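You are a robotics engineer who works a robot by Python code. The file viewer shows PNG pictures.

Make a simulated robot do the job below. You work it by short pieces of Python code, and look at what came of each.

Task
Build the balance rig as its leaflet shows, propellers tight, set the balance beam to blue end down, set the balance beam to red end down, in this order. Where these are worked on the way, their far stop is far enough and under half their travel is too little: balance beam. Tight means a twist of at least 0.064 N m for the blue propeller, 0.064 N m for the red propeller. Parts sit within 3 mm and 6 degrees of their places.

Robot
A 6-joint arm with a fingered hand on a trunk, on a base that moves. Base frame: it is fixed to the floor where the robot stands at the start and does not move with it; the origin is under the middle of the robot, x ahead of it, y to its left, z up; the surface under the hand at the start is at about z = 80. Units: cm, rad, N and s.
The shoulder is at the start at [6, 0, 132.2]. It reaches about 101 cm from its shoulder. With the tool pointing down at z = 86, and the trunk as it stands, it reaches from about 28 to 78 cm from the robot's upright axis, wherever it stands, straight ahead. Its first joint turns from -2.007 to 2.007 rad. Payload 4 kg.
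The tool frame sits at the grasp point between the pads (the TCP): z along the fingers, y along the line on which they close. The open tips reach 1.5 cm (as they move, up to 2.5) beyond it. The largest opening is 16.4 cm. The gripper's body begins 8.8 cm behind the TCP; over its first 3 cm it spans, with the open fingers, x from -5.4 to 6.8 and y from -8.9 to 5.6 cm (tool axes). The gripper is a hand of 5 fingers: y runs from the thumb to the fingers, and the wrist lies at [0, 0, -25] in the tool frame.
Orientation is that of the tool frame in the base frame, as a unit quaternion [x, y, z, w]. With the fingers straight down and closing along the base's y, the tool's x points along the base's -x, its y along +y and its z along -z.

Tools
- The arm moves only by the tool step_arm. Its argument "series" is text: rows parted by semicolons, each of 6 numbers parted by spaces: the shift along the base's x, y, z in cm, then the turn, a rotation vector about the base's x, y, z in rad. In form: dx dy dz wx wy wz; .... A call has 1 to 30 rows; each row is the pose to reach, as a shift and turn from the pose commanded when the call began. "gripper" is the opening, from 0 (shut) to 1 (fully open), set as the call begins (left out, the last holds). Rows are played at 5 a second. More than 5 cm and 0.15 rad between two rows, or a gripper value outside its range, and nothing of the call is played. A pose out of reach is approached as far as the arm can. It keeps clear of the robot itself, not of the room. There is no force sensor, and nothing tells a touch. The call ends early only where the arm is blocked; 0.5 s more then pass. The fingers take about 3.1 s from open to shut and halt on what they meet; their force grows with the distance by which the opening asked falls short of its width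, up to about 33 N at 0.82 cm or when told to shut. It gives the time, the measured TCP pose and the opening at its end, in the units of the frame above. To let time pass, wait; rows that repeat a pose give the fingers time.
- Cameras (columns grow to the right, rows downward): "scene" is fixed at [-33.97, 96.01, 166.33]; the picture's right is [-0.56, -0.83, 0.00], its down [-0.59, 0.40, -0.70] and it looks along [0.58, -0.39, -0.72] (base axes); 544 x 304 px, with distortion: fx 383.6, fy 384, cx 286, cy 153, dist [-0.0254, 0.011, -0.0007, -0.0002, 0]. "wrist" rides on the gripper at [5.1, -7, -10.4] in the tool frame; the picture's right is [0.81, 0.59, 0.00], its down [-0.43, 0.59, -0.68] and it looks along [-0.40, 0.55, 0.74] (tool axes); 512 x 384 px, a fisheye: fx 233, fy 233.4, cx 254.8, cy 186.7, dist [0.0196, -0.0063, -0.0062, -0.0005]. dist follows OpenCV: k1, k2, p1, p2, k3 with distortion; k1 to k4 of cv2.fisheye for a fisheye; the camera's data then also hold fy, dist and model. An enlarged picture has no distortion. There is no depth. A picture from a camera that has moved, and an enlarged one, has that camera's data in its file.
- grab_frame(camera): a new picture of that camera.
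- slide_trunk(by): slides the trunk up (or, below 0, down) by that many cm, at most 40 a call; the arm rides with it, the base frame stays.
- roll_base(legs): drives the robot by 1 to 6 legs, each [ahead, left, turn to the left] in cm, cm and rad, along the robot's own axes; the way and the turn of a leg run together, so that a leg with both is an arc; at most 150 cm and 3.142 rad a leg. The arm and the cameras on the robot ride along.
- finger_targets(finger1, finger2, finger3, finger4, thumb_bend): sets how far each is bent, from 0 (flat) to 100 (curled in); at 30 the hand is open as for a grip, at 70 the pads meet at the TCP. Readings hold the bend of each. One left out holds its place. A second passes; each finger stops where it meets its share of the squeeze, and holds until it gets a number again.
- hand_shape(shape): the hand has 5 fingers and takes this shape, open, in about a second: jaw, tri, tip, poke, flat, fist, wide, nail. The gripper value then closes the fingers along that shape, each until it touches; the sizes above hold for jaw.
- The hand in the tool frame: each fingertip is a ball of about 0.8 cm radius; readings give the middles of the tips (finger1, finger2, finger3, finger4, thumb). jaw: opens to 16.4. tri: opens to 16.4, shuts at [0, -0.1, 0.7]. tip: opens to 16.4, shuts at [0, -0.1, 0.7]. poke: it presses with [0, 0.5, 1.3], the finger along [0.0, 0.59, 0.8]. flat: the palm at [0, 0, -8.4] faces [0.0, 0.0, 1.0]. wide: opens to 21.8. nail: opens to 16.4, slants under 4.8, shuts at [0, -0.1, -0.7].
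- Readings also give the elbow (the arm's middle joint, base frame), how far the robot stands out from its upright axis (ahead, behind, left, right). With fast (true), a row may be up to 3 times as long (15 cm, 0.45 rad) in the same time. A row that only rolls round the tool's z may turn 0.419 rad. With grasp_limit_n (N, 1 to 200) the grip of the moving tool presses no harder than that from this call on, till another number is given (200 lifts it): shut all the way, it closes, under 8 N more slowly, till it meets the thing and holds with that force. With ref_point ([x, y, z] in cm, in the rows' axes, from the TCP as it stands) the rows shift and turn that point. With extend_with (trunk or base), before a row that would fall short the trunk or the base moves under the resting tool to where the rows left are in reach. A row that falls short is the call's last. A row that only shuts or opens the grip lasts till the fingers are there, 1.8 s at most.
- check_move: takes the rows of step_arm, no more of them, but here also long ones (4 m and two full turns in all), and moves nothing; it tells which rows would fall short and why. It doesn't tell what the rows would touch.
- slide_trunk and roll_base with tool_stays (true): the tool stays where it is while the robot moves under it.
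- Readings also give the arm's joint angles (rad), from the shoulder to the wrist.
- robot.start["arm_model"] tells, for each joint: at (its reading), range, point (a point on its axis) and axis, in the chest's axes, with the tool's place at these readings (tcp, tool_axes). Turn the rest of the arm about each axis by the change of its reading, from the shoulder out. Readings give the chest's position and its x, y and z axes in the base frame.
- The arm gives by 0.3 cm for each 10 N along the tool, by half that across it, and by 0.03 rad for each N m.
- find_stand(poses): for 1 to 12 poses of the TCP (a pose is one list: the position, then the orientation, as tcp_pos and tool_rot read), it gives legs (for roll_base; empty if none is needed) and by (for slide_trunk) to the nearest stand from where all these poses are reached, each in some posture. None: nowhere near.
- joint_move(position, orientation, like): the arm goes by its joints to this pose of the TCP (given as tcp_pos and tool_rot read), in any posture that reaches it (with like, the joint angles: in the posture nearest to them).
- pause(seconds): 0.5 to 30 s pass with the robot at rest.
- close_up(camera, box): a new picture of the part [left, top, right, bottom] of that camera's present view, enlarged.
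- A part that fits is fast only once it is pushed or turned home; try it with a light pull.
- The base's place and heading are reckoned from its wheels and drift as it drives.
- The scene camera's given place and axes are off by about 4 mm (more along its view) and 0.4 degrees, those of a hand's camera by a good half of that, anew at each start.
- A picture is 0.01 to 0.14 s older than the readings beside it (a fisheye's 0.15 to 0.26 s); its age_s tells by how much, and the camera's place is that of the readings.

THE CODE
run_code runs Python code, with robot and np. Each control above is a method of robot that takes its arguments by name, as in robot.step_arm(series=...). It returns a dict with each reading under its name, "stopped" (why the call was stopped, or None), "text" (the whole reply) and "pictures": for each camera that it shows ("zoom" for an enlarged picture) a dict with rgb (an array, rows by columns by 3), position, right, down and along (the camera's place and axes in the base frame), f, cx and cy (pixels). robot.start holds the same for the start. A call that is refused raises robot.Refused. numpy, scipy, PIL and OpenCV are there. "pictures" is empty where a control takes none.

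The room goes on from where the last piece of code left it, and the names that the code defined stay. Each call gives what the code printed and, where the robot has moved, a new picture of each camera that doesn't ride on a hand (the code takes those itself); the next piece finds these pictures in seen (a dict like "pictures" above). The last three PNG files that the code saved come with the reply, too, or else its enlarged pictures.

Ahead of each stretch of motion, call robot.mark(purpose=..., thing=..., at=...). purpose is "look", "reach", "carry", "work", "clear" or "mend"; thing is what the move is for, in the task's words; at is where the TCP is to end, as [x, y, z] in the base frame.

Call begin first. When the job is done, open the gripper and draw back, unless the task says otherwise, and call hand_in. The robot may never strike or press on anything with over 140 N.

Request:
begin()

```text
The code runs in /workdir/runs/start0.
time: 0.0
tcp_pos: [40.34, 32.83, 108.67]
tool_rot: [0.0, 1.0, -0.002, 0.0]
opening: 16.41
shape: jaw
bend: [30.0, 30.0, 30.0, 30.0, 30.0]
fingertips: [[8.57, -2.78, 0.71], [5.32, 7.25, 0.67], [-5.31, 7.35, 0.75], [-8.51, -2.76, 0.66], [0.02, -9.02, 0.69]]
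joint angles: [-0.759, 0.438, 0.0, 2.014, 0.002, 0.689, -0.812]
elbow: [19.22, 12.67, 162.42]
trunk travel left (down, up): [-85.0, 14.0]
robot x, y, heading: [-0.17, -0.44, 0.004]
stands out: [50.0, 30.8, 41.2, 30.8]
chest position: [0.01, 0.14, 132.19]
chest axes: [[1.0, 0.0, -0.0009], [0.0, 1.0, -0.0021], [0.0009, 0.0021, 1.0]]
at 0 s; pictures: scene
```

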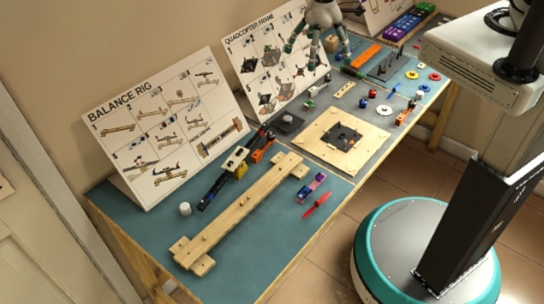

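```python
from PIL import Image
import cv2, json
print({k:v for k,v in robot.start.items() if k not in ('pictures',)})
def save(p,name,scale=1):
    im=Image.fromarray(p['rgb'])
    if scale!=1: im=im.resize((int(im.width*scale),int(im.height*scale)),Image.LANCZOS)
    im.save(name)
r=robot.close_up(camera='scene',box=[80,40,260,215])
print(r['text'])
p=r['pictures']['zoom']; print(p['rgb'].shape,{k:v for k,v in p.items() if k!='rgb'})
save(p,'a.png')
r=robot.close_up(camera='scene',box=[160,110,350,290])
save(r['pictures']['zoom'],'b.png')
r=robot.grab_frame(camera='wrist')
print(r['pictures'].keys())
save(r['pictures']['wrist'],'c.png',2)
```

```text
{'stopped': None, 'text': 'time: 0.0\ntcp_pos: [40.34, 32.83, 108.67]\ntool_rot: [0.0, 1.0, -0.002, 0.0]\nopening: 16.41\nshape: jaw\nbend: [30.0, 30.0, 30.0, 30.0, 30.0]\nfingertips: [[8.57, -2.78, 0.71], [5.32, 7.25, 0.67], [-5.31, 7.35, 0.75], [-8.51, -2.76, 0.66], [0.02, -9.02, 0.69]]\njoint angles: [-0.759, 0.438, 0.0, 2.014, 0.002, 0.689, -0.812]\nelbow: [19.22, 12.67, 162.42]\ntrunk travel left (down, up): [-85.0, 14.0]\nrobot x, y, heading: [-0.17, -0.44, 0.004]\nstands out: [50.0, 30.8, 41.2, 30.8]\nchest position: [0.01, 0.14, 132.19]\nchest axes: [[1.0, 0.0, -0.0009], [0.0, 1.0, -0.0021], [0.0009, 0.0021, 1.0]]', 'time': 0.0, 'tcp_pos': [40.34, 32.83, 108.67], 'tool_rot': [0.0, 1.0, -0.002, 0.0], 'opening': 16.41, 'shape': 'jaw', 'bend': [30.0, 30.0, 30.0, 30.0, 30.0], 'fingertips': [[8.57, -2.78, 0.71], [5.32, 7.25, 0.67], [-5.31, 7.35, 0.75], [-8.51, -2.76, 0.66], [0.02, -9.02, 0.69]], 'joint angles': [-0.759, 0.438, 0.0, 2.014, 0.002, 0.689, -0.812], 'elbow': [19.22, 12.67, 162.42], 'trunk travel left (down, up)': [-85.0, 14.0], 'robot x, y, heading': [-0.17, -0.44, 0.004], 'stands out': [50.0, 30.8, 41.2, 30.8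], 'chest position': [0.01, 0.14, 132.19], 'chest axes': [[1.0, 0.0, -0.0009], [0.0, 1.0, -0.0021], [0.0009, 0.0021, 1.0]], 'arm_model': {'at': [-0.75957, 0.43738, 0.0, 2.01428, 0.00122, 0.68906, -0.8121], 'range': [[-1.95477, 1.95477], [-0.31416, 2.70526], [0.0, 0.0], [0.03491, 2.56563], [-2.86234, 2.86234], [-1.41372, 1.41372], [-3.00197, 3.00197]], 'point': [[5.89, -0.25, -9.96], [5.88, -0.27, 0.04], [9.12, 2.79, 9.63], [19.24, 12.38, 30.38], [27.4, 20.14, 22.91], [40.1, 32.23, 1.74], [40.11, 32.25, -5.26]], 'axis': [[0.0009, 0.0021, -1.0], [-0.6886, 0.7251, 0.0009], [0.0, 0.0, 0.0], [-0.6886, 0.7251, 0.0009], [0.4622, 0.4398, -0.77], [-0.688, 0.7257, 0.0016], [0.001, 0.0031, -1.0]], 'slides': [False, False, False, False, False, False, False], 'tcp': [40.13, 32.31, -23.26], 'tool_axes': [[-1.0, 0.0, -0.001], [0.0, 1.0, 0.0031], [0.001, 0.0031, -1.0]]}}
1.74 times; it has an f, cx and cy of its own
(307, 544, 3) {'position': array([-33.97,  96.01, 166.33]), 'right': array([-0.5632, -0.8263,  0.    ]), 'down': array([-0.5925,  0.4038, -0.697 ]), 'along': array([ 0.5759, -0.3925, -0.7171]), 'f': 669.3, 'cx': 475.7, 'cy': 198.1, 'age_s': 0.017}
dict_keys(['wrist'])
at 0 s; pictures: a.png, b.png, c.png
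```

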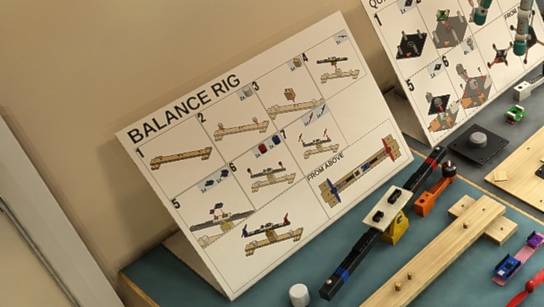

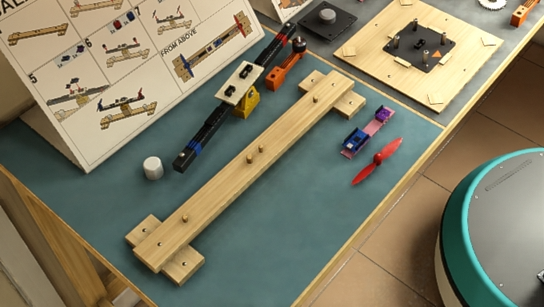

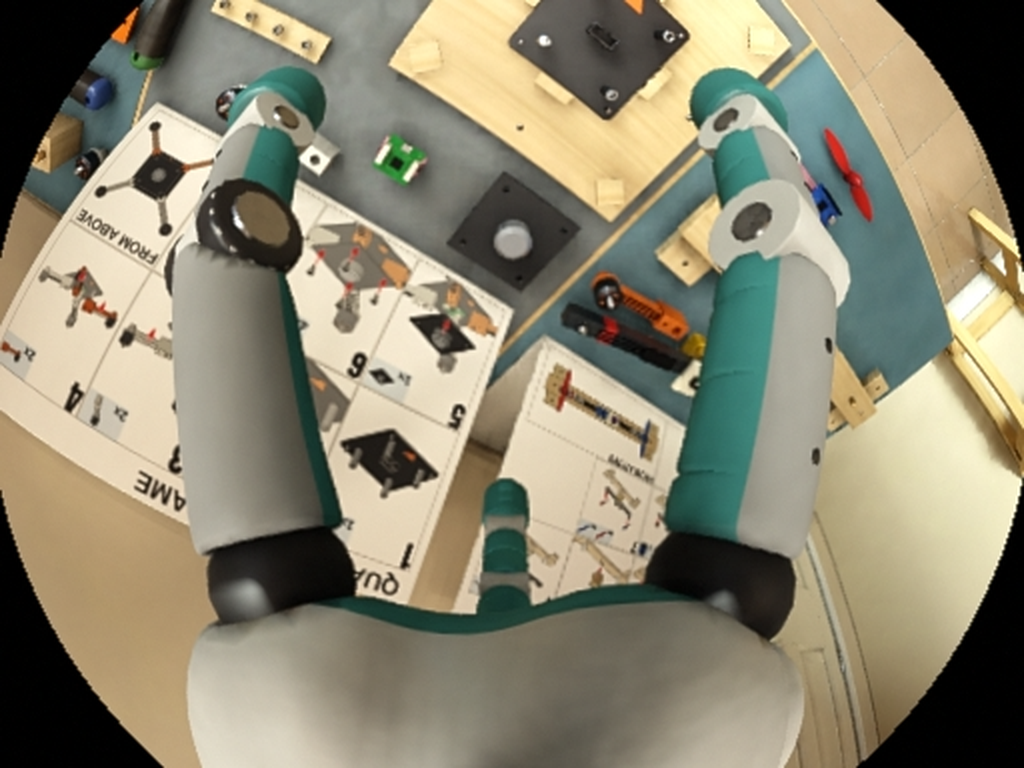

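```python
def zoom(cam,box):
    return robot.close_up(camera=cam,box=list(box))['pictures']['zoom']
for i,b in enumerate([[85,85,175,136],[150,55,240,106],[110,135,200,186]]):
    p=zoom('scene',b); print(p['rgb'].shape,{k:v for k,v in p.items() if k!='rgb'})
    save(p,f'{"abc"[i]}.png',2)
```

```text
(307, 544, 3) {'position': array([-33.97,  96.01, 166.33]), 'right': array([-0.5632, -0.8263,  0.    ]), 'down': array([-0.5925,  0.4038, -0.697 ]), 'along': array([ 0.5759, -0.3925, -0.7171]), 'f': 2292.2, 'cx': 1208.5, 'cy': 408.3, 'age_s': 0.017}
(307, 544, 3) {'position': array([-33.97,  96.01, 166.33]), 'right': array([-0.5632, -0.8263,  0.    ]), 'down': array([-0.5925,  0.4038, -0.697 ]), 'along': array([ 0.5759, -0.3925, -0.7171]), 'f': 2298.3, 'cx': 818.9, 'cy': 588.5, 'age_s': 0.017}
(307, 544, 3) {'position': array([-33.97,  96.01, 166.33]), 'right': array([-0.5632, -0.8263,  0.    ]), 'down': array([-0.5925,  0.4038, -0.697 ]), 'along': array([ 0.5759, -0.3925, -0.7171]), 'f': 2298.7, 'cx': 1059.6, 'cy': 108.2, 'age_s': 0.017}
at 0 s; pictures: a.png, b.png, c.png
```

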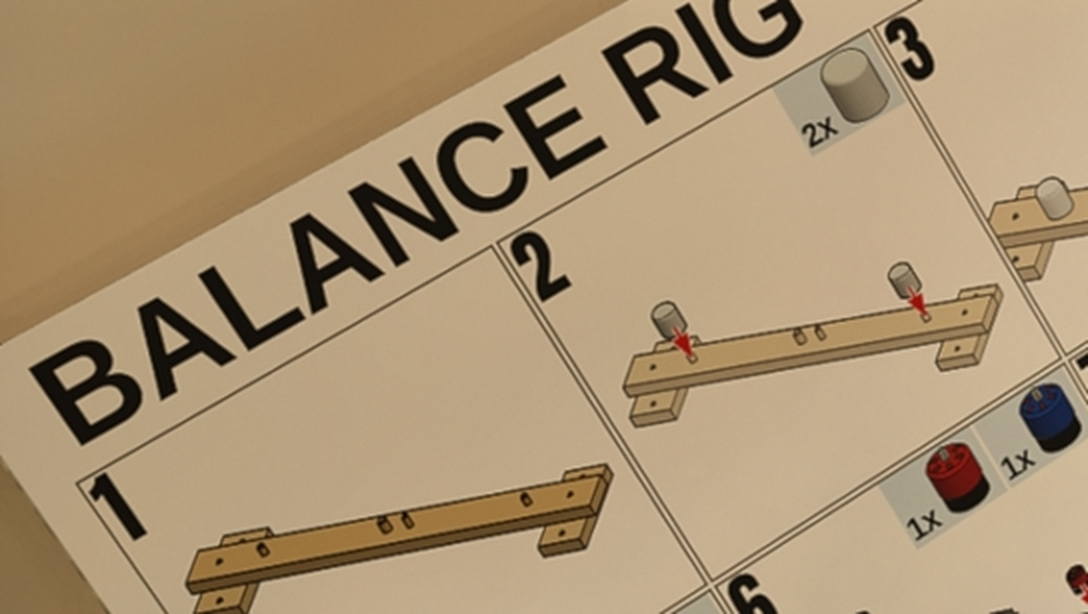

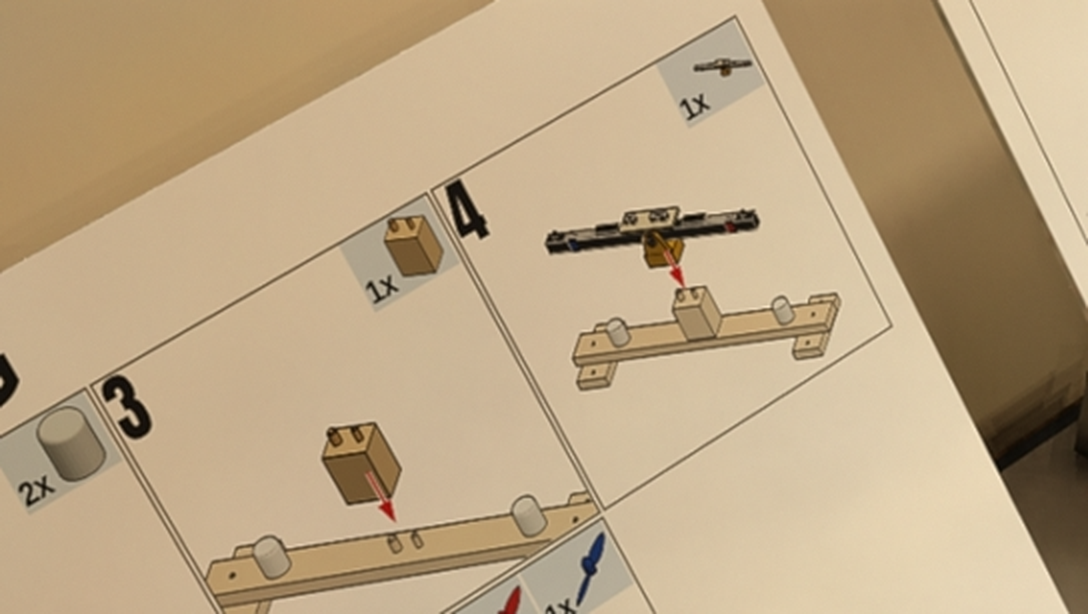

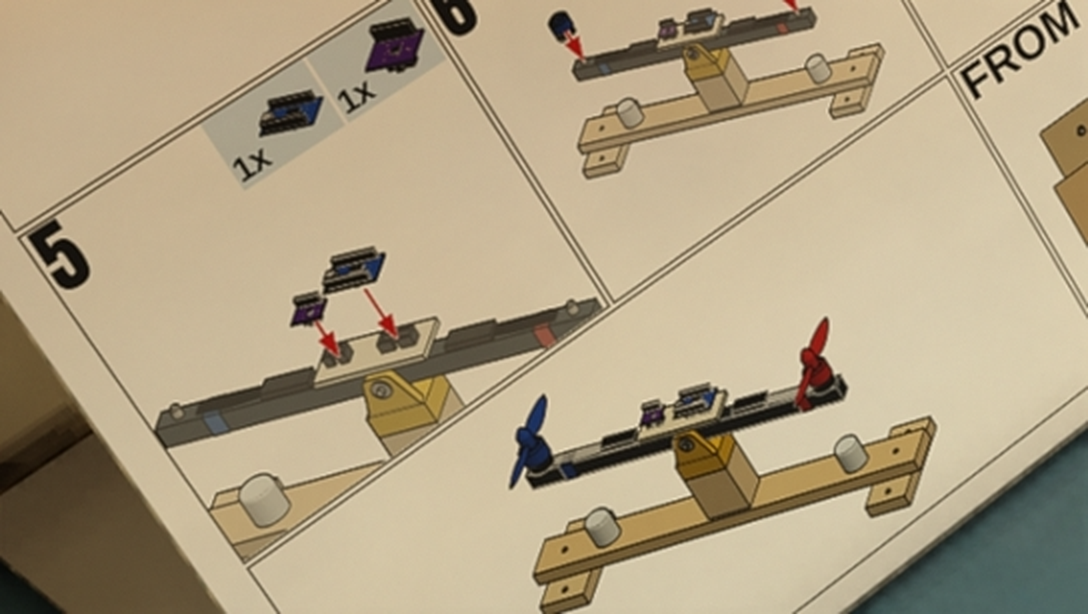

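```python
def mosaic(cam,box,F=2300,tw=88,th=48):
    # undistorted virtual picture with focal F
    tiles=[]
    for y in np.arange(box[1],box[3],th-6):
        for x in np.arange(box[0],box[2],tw-6):
            W,H=(544,304) if cam=='scene' else (512,384)
            b=[float(min(x,W-tw)),float(min(y,H-th))]; b+= [b[0]+tw,b[1]+th]
            tiles.append(zoom(cam,b))
    xs=[];ys=[]
    for t in tiles:
        h,w=t['rgb'].shape[:2]
        xs+=[(0-t['cx'])/t['f'],(w-t['cx'])/t['f']];ys+=[(0-t['cy'])/t['f'],(h-t['cy'])/t['f']]
    cx=-min(xs)*F;cy=-min(ys)*F
    W=int((max(xs)-min(xs))*F);H=int((max(ys)-min(ys))*F)
    acc=np.zeros((H,W,3),np.float32);ws=np.zeros((H,W),np.float32)
    for t in tiles:
        h,w=t['rgb'].shape[:2]
        s=F/t['f']
        M=np.array([[s,0,cx-s*t['cx']],[0,s,cy-s*t['cy']]])
        wt=np.minimum.outer(np.minimum(np.arange(h)+1,h-np.arange(h)),np.minimum(np.arange(w)+1,w-np.arange(w))).astype(np.float32)
        a=cv2.warpAffine(t['rgb'].astype(np.float32),M,(W,H),flags=cv2.INTER_CUBIC,borderMode=cv2.BORDER_REPLICATE)
        ww=cv2.warpAffine(wt,M,(W,H))
        acc+=a*ww[...,None];ws+=ww
    out=dict(tiles[0]);out.update(rgb=np.clip(acc/np.maximum(ws,1e-6)[...,None],0,255).astype(np.uint8),f=F,cx=cx,cy=cy)
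    return out
import time
t=time.time()
M0=mosaic('scene',[75,0,470,290])
print(time.time()-t,M0['rgb'].shape,M0['cx'],M0['cy'])
save(M0,'m0.png')
print(robot.grab_frame(camera='scene')['text'])
```

```text
43.62085556983948 (1823, 2518, 3) 1276.9448494725102 928.573264781491
taken
at 0 s; pictures: none, as the robot has not moved
```

View /workdir/runs/start0/m0.png

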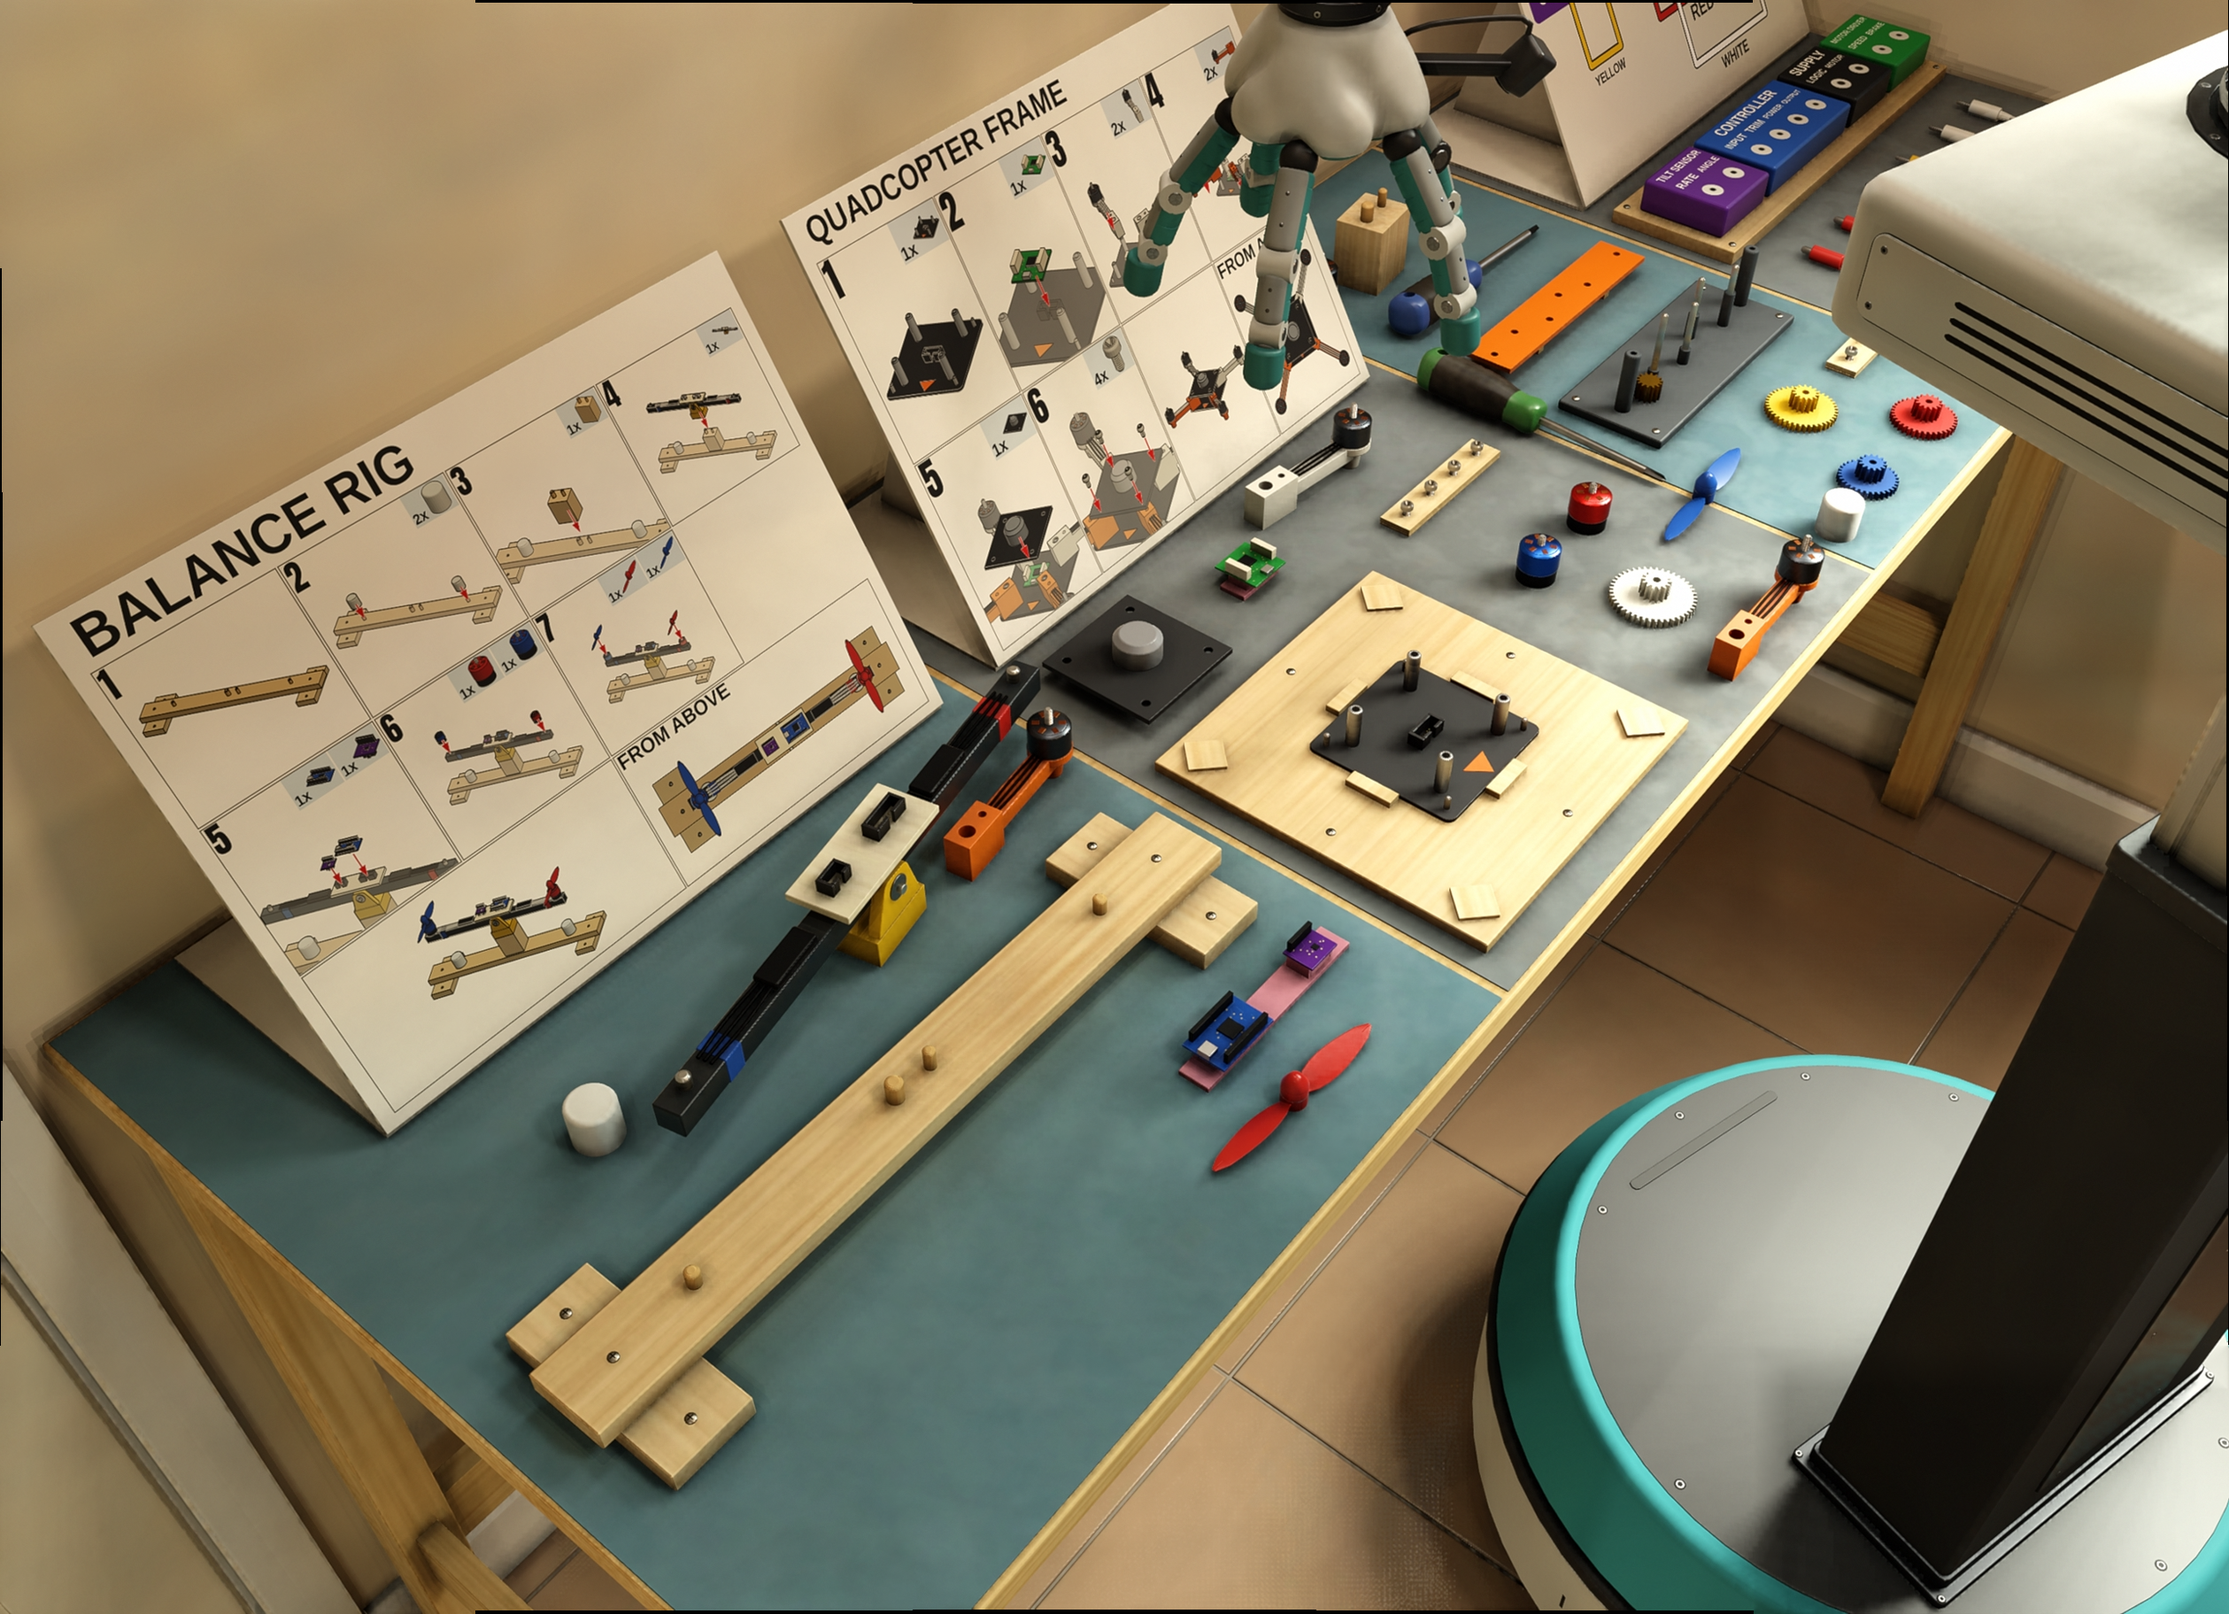

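```python
S=2518/2268
src=np.float32([[34,635],[729,255],[958,717],[392,1155]])*np.float32(S)
def ray(p,u,v):
    d=np.array(p['right'])*(u-p['cx'])/p['f']+np.array(p['down'])*(v-p['cy'])/p['f']+np.array(p['along'])
    return d/np.linalg.norm(d)
def onz(p,u,v,z):
    d=ray(p,u,v);o=np.array(p['position']);return o+d*(z-o[2])/d[2]
def proj(p,X):
    X=np.asarray(X,float)-np.array(p['position'])
    z=X@np.array(p['along'])
    return np.stack([p['cx']+p['f']*(X@np.array(p['right']))/z,p['cy']+p['f']*(X@np.array(p['down']))/z],-1)
print(onz(M0,*src[2],80),onz(M0,*src[3],80))
W,H=2400,1800
Hm=cv2.getPerspectiveTransform(src,np.float32([[0,0],[W,0],[W,H],[0,H]]))
L=cv2.warpPerspective(M0['rgb'],Hm,(W,H),flags=cv2.INTER_CUBIC)
Image.fromarray(L[150:1250,0:1200]).save('a.png')
Image.fromarray(L[150:1250,1200:]).save('b.png')
Image.fromarray(L[1150:,:]).save('c.png')
```

```text
[50.49167001 52.76144809 80.        ] [38.38770959 93.07827052 80.        ]
at 0 s; pictures: a.png, b.png
```

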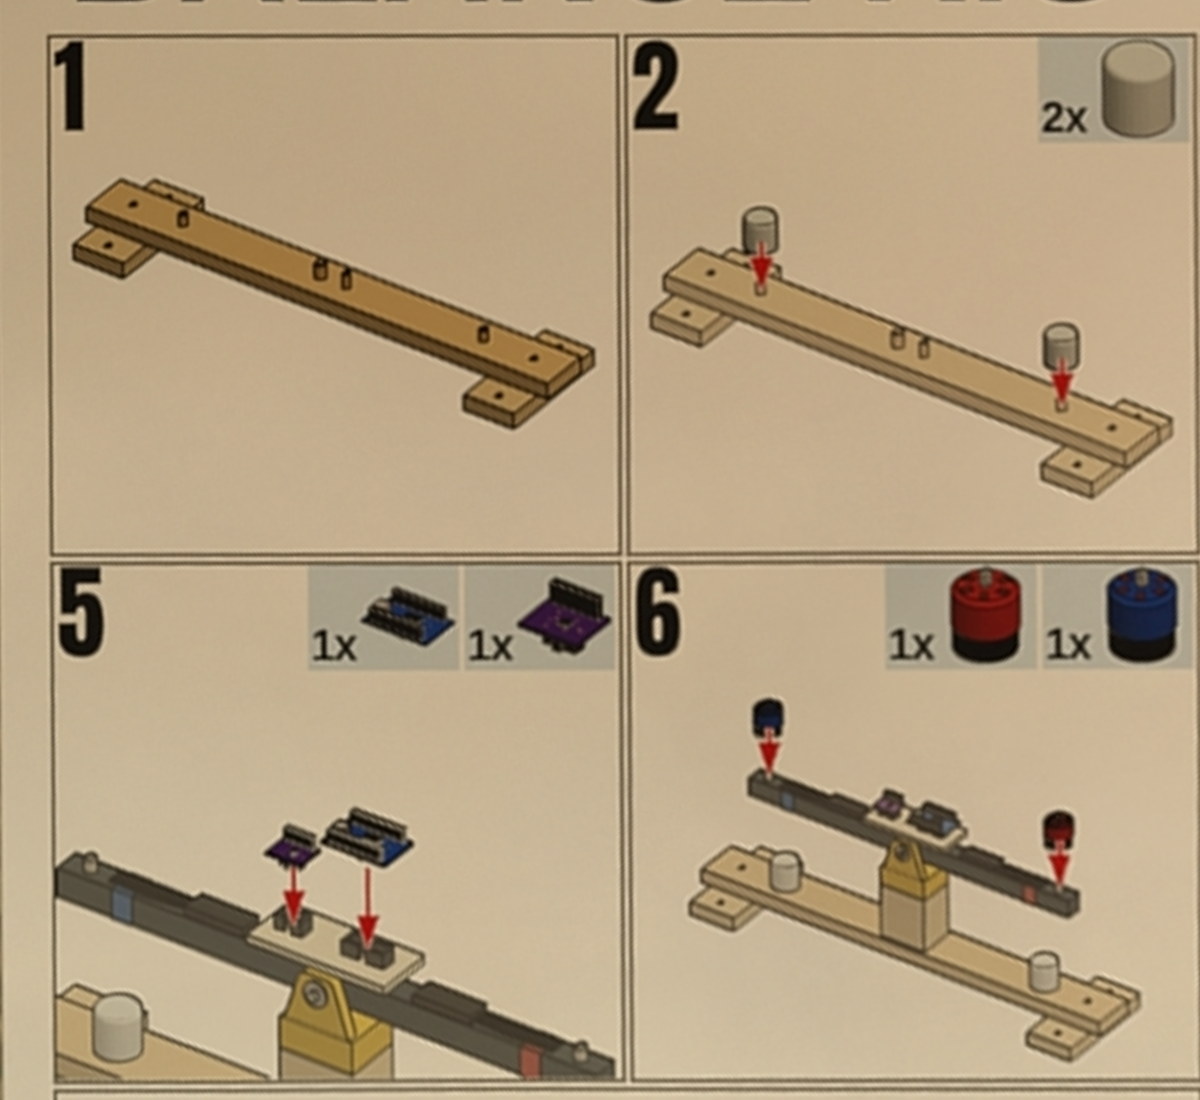

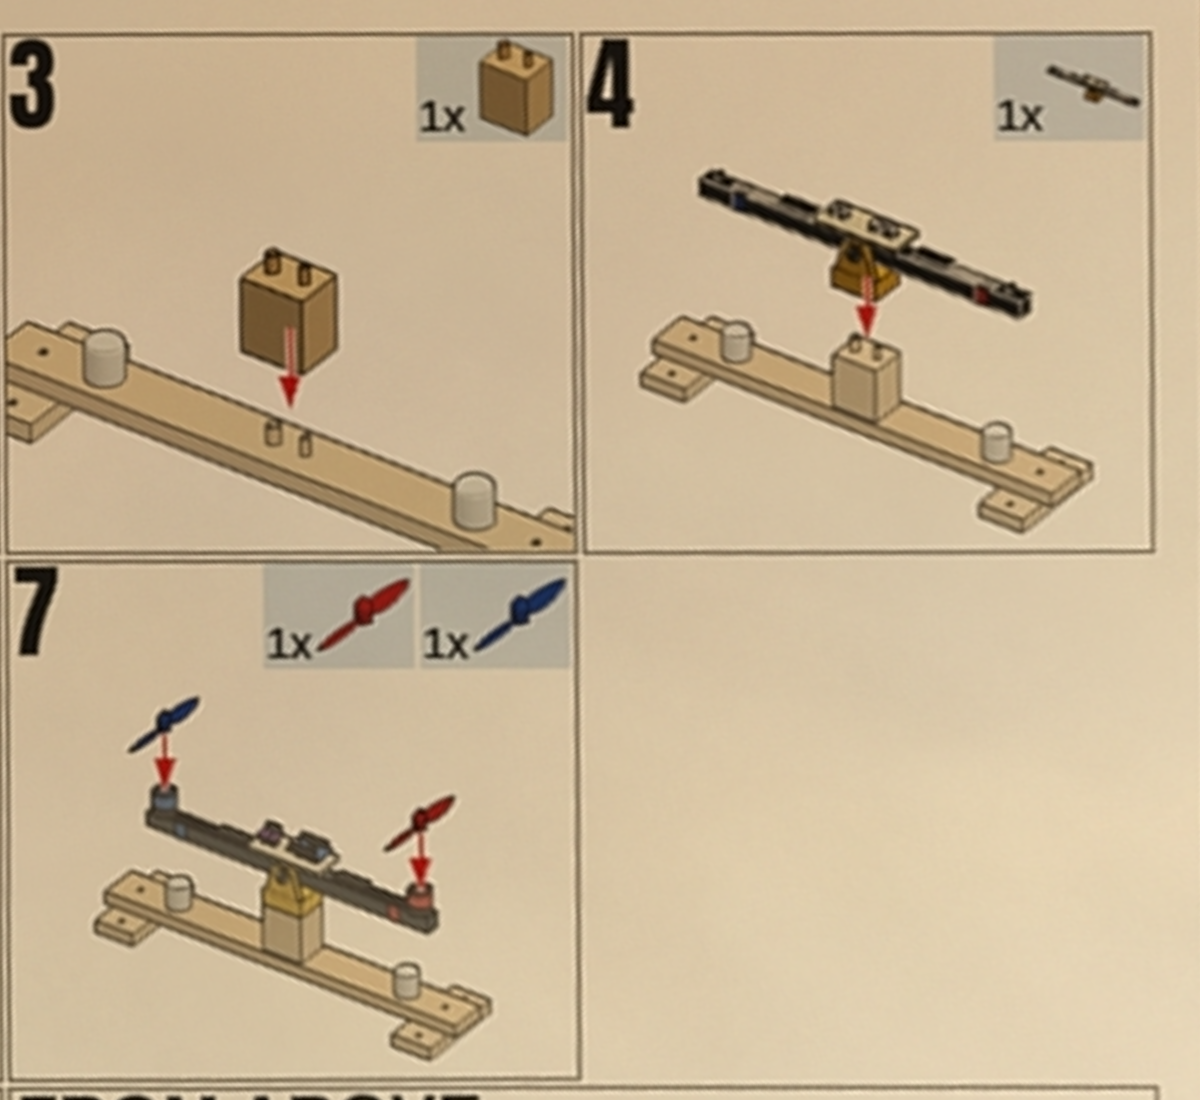

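```python
Image.fromarray(L[1200:,:1200]).save('a.png')
Image.fromarray(L[1200:,1200:]).save('b.png')
def topdown(p,x0,x1,y0,y1,z,s=20):
    # picture: up = +x, left = +y
    ys=np.arange(y1,y0,-1/s);xs=np.arange(x1,x0,-1/s)
    Y,X=np.meshgrid(ys,xs)
    uv=proj(p,np.stack([X,Y,np.full_like(X,z)],-1)).astype(np.float32)
    im=cv2.remap(p['rgb'],uv[...,0],uv[...,1],cv2.INTER_CUBIC)
    im=np.ascontiguousarray(im)
    st=5 if s>=10 else 10
    if s>=40: st=1
    for x in np.arange(np.ceil(x0/st)*st,x1,st):
        r=int(round((x1-x)*s));cv2.line(im,(0,r),(8,r),(255,255,0),1);cv2.putText(im,f'{x:.0f}',(10,r+4),0,0.45,(255,255,0),1)
    for y in np.arange(np.ceil(y0/st)*st,y1,st):
        c=int(round((y1-y)*s));cv2.line(im,(c,0),(c,8),(255,255,0),1);cv2.putText(im,f'{y:.0f}',(c-8,22),0,0.45,(255,255,0),1)
    for x in np.arange(np.ceil(x0/st)*st,x1,st):
        for y in np.arange(np.ceil(y0/st)*st,y1,st):
            im[min(int(round((x1-x)*s)),im.shape[0]-1),min(int(round((y1-y)*s)),im.shape[1]-1)]=(255,255,0)
    return im
Image.fromarray(topdown(M0,0,90,-25,110,80,14)).save('c.png')
```

```text
at 0 s; pictures: a.png, b.png, c.png
```

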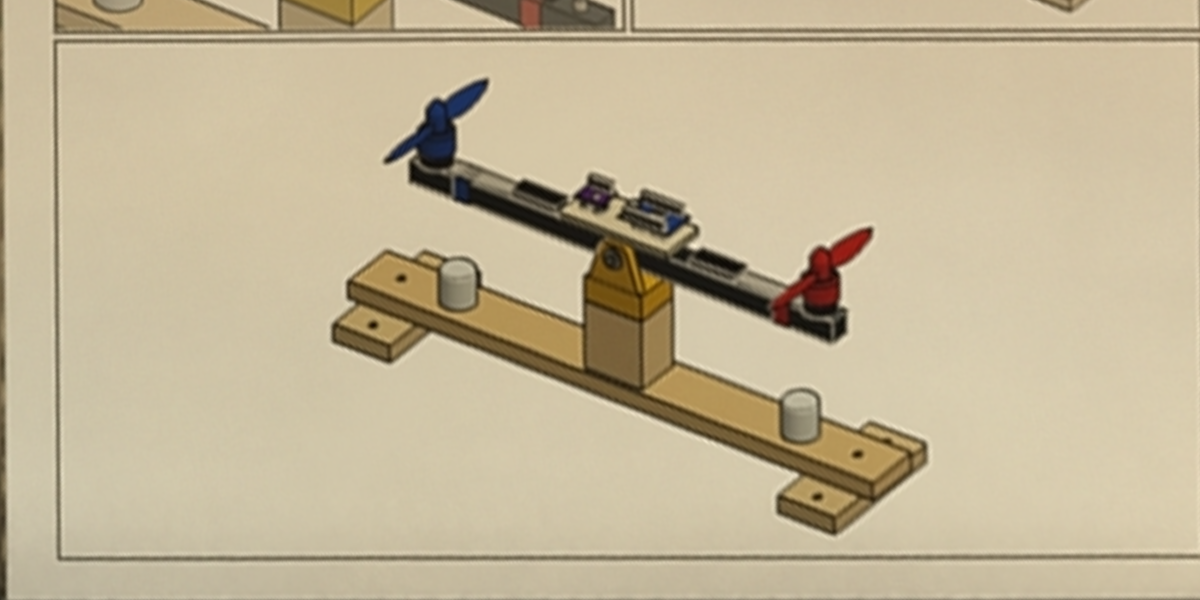

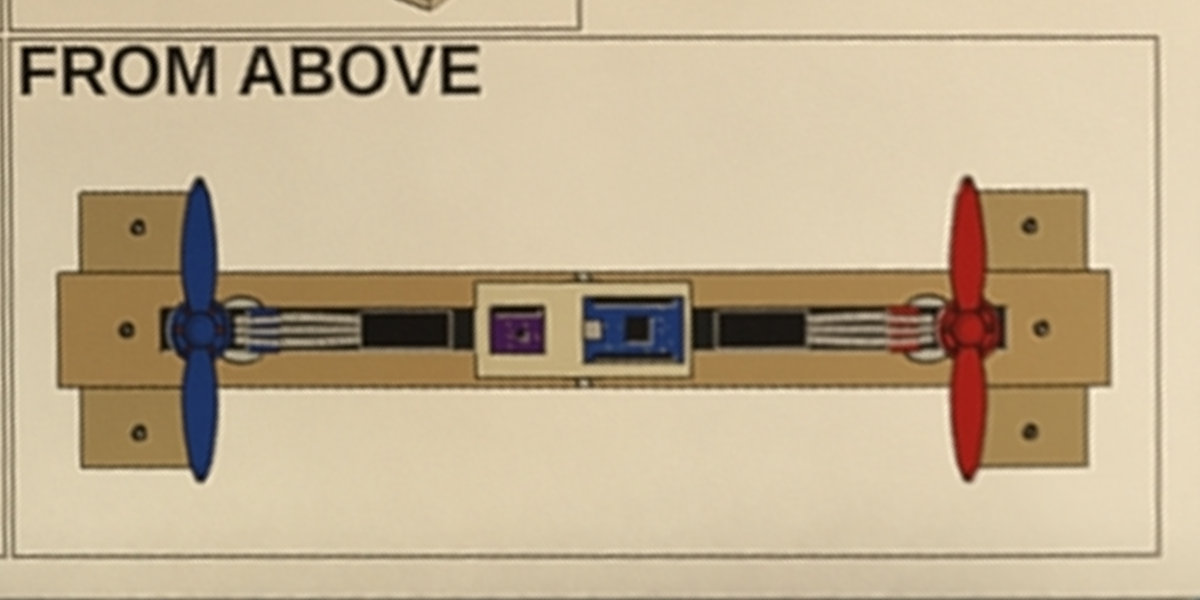

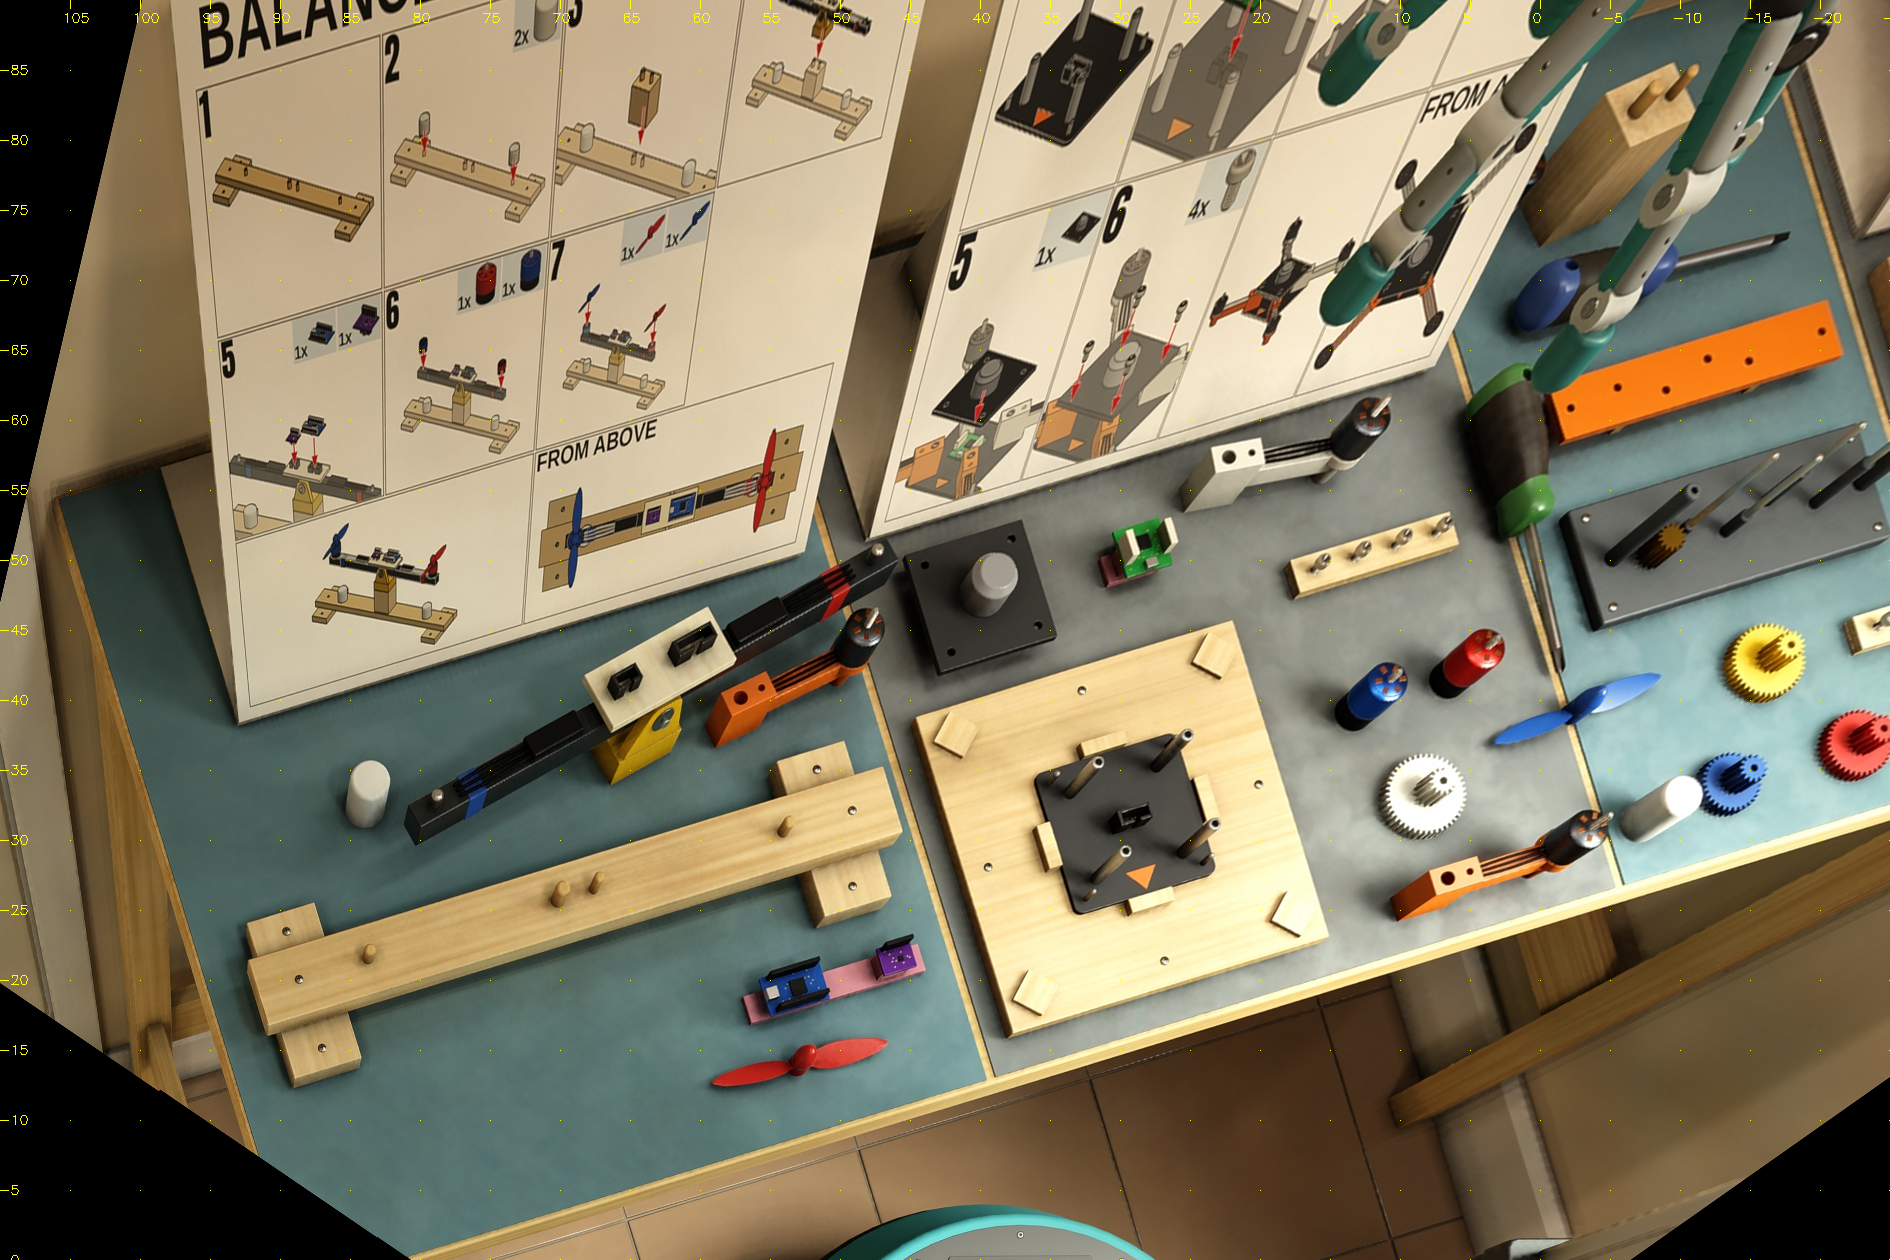

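```python
def crop(p,X,w=120,h=90,k=4,marks=None,grid=True):
    c=proj(p,X);x0=int(round(c[0]-w));y0=int(round(c[1]-h))
    Mx=np.array([[k,0,-k*x0+(k-1)/2],[0,k,-k*y0+(k-1)/2]],float)
    im=cv2.warpAffine(p['rgb'],Mx,(2*w*k,2*h*k),flags=cv2.INTER_CUBIC)
    im=np.ascontiguousarray(im)
    if grid:
        st=20 if w<=150 else 50
        for u in range((x0//st+1)*st,x0+2*w,st):
            c_=int((u-x0)*k+(k-1)/2);cv2.line(im,(c_,0),(c_,8),(255,255,0),1);cv2.putText(im,str(u),(c_-16,20),0,0.4,(255,255,0),1)
        for v in range((y0//st+1)*st,y0+2*h,st):
            c_=int((v-y0)*k+(k-1)/2);cv2.line(im,(0,c_),(8,c_),(255,255,0),1);cv2.putText(im,str(v),(10,c_+4),0,0.4,(255,255,0),1)
    if marks is not None:
        for m in marks:
            q=proj(p,m);cv2.drawMarker(im,(int(round((q[0]-x0)*k+(k-1)/2)),int(round((q[1]-y0)*k+(k-1)/2))),(0,255,0),cv2.MARKER_CROSS,9,1)
    return im
def sv(im,n): Image.fromarray(im).save(n)
sv(crop(M0,[75,-1,83],130,110,4),'a.png')
sv(crop(M0,[35,66,84],280,300,2),'b.png')
W0=robot.grab_frame(camera='wrist')['pictures']['wrist']
print({k:v for k,v in W0.items() if k!='rgb'})
z=zoom('wrist',[0,30,90,110]);print(z['rgb'].shape,{k:v for k,v in z.items() if k!='rgb'})
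save(z,'c.png',2)
```

```text
{'position': array([ 35.31,  25.77, 119.02]), 'right': array([-8.088e-01,  5.881e-01,  8.000e-04]), 'down': array([0.4337, 0.5956, 0.6761]), 'along': array([ 0.3972,  0.5472, -0.7368]), 'f': 233.0, 'cx': 254.8, 'cy': 186.7, 'fy': 233.4, 'dist': array([ 0.0196, -0.0063, -0.0062, -0.0005]), 'model': 'fisheye', 'age_s': 0.208}
(512, 512, 3) {'position': array([ 35.31,  25.77, 119.02]), 'right': array([-8.088e-01,  5.881e-01,  8.000e-04]), 'down': array([0.4337, 0.5956, 0.6761]), 'along': array([ 0.3972,  0.5472, -0.7368]), 'f': 295.5, 'cx': 633.4, 'cy': 633.4, 'age_s': 0.208}
at 0 s; pictures: a.png, b.png, c.png
```

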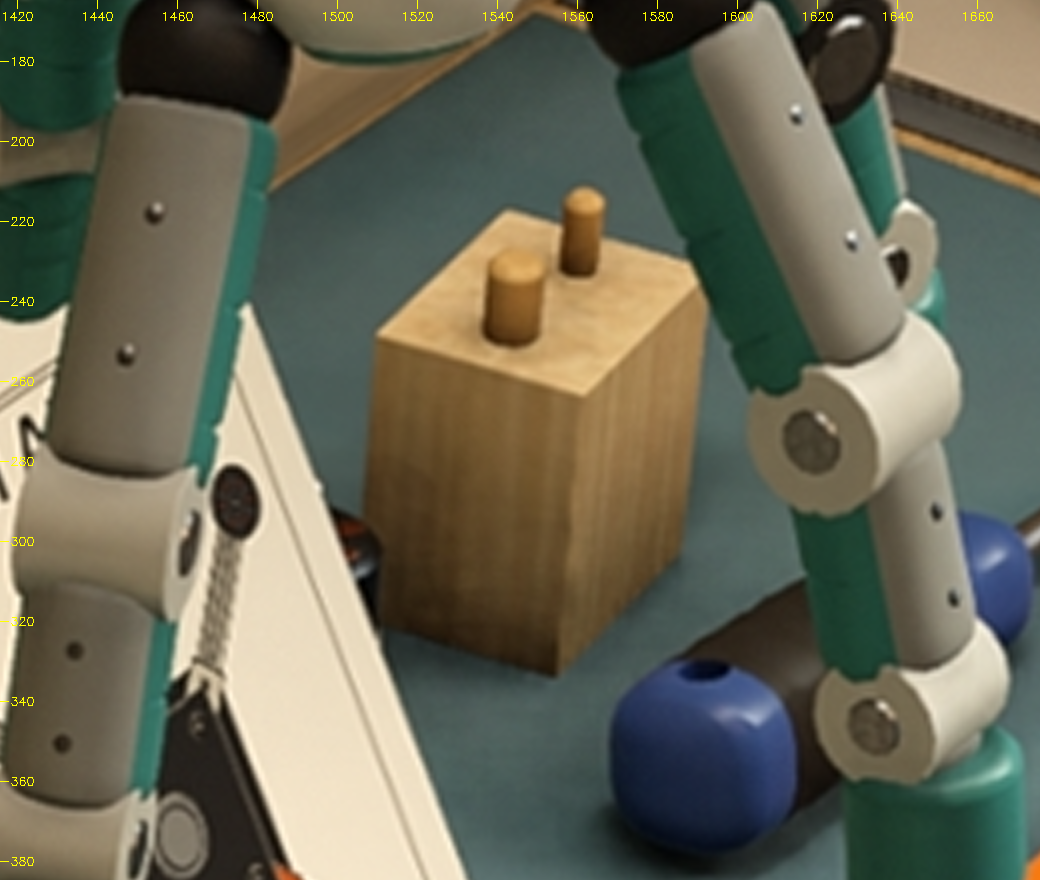

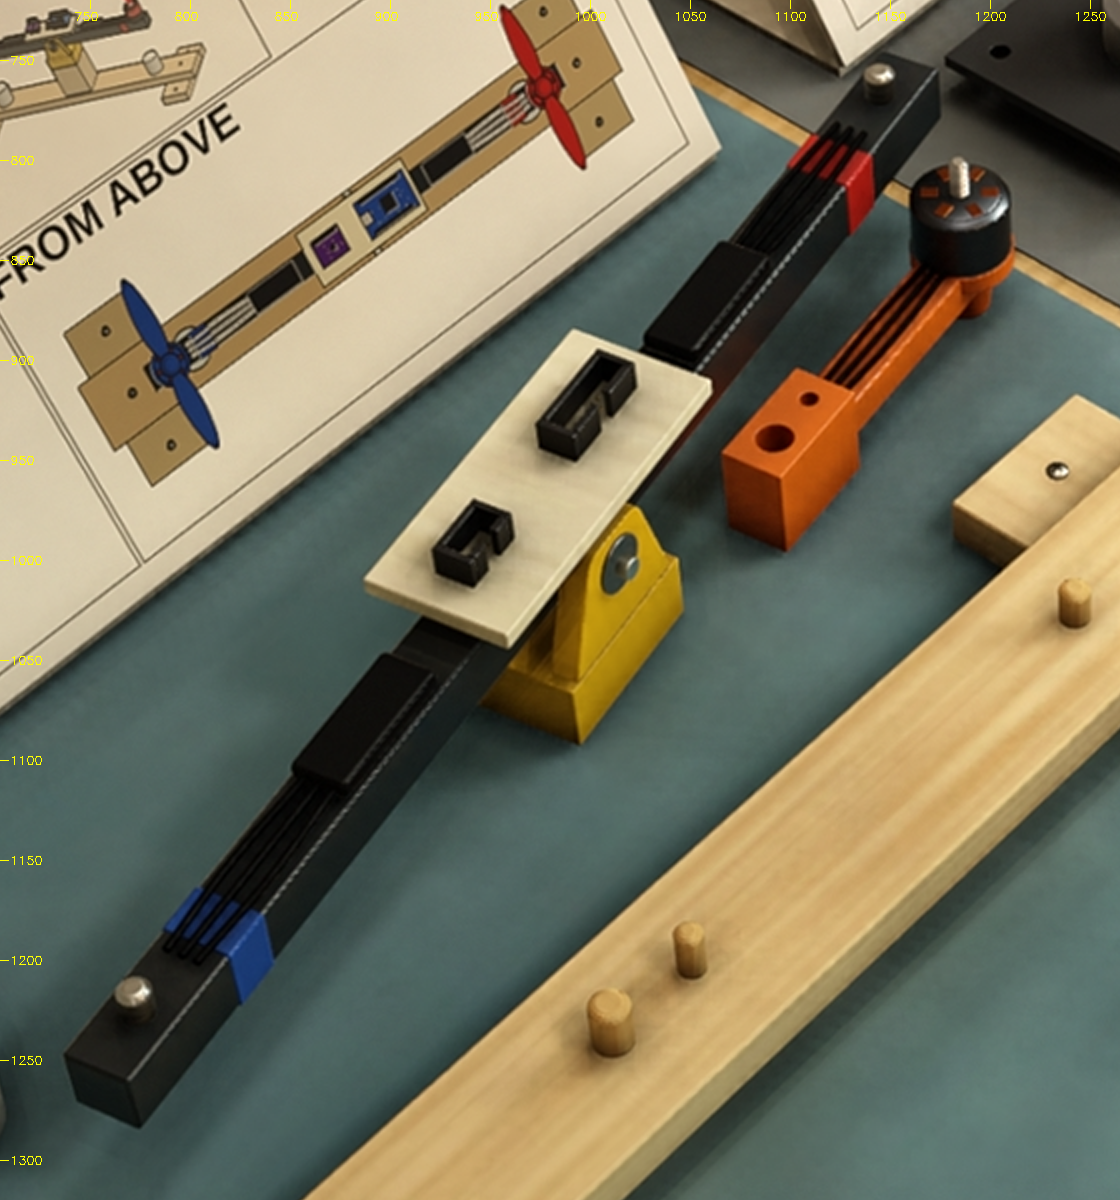

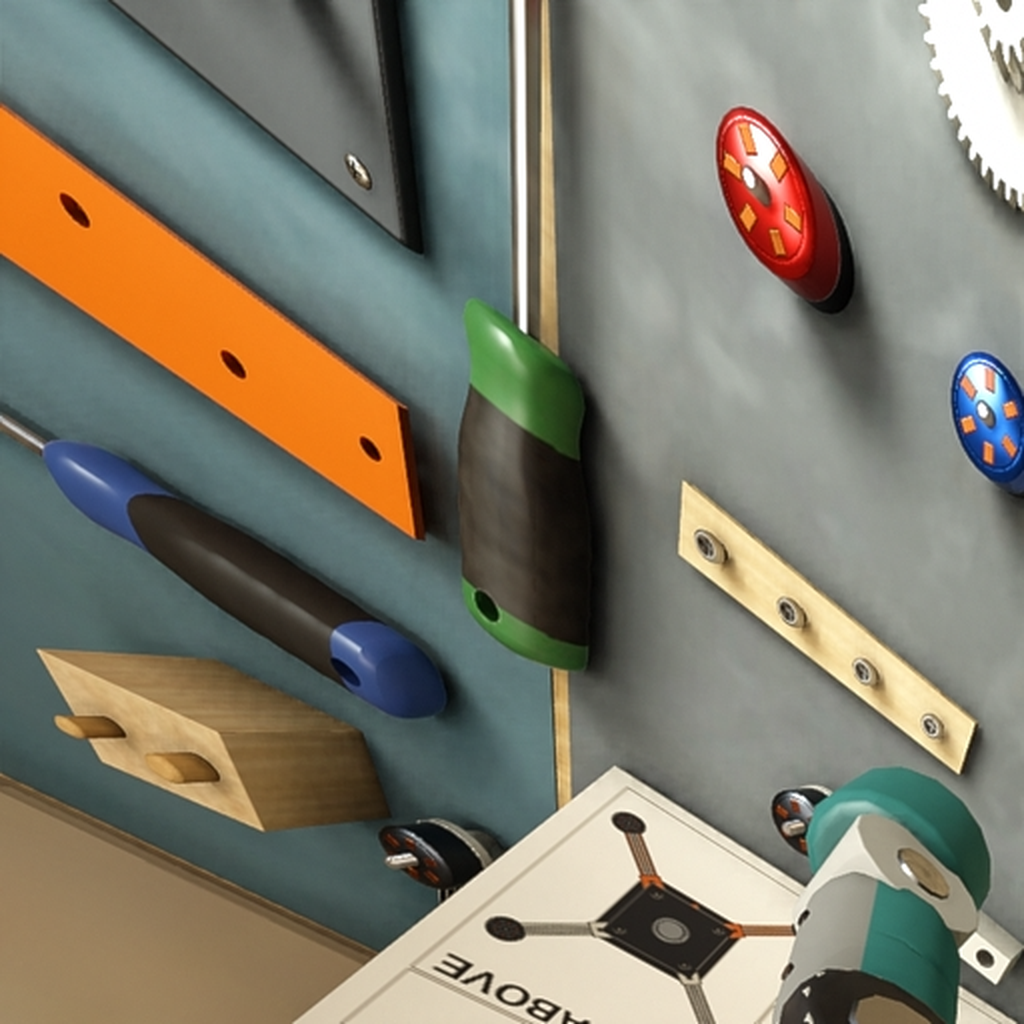

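```python
WZ={}
WZ['a']=zoom('wrist',[280,80,380,180])
WZ['b']=zoom('wrist',[380,40,470,130])
WZ['c']=zoom('wrist',[235,0,335,100])
for k in 'abc':
    print(k,WZ[k]['f'],WZ[k]['cx'],WZ[k]['cy'],WZ[k]['rgb'].shape);save(WZ[k],k+'.png',2)
WZ['d']=z
```

```text
a 959.0 -104.0 531.6 (512, 512, 3)
b 472.6 -286.2 592.0 (512, 512, 3)
c 746.6 123.6 802.4 (512, 512, 3)
at 0 s; pictures: a.png, b.png, c.png
```

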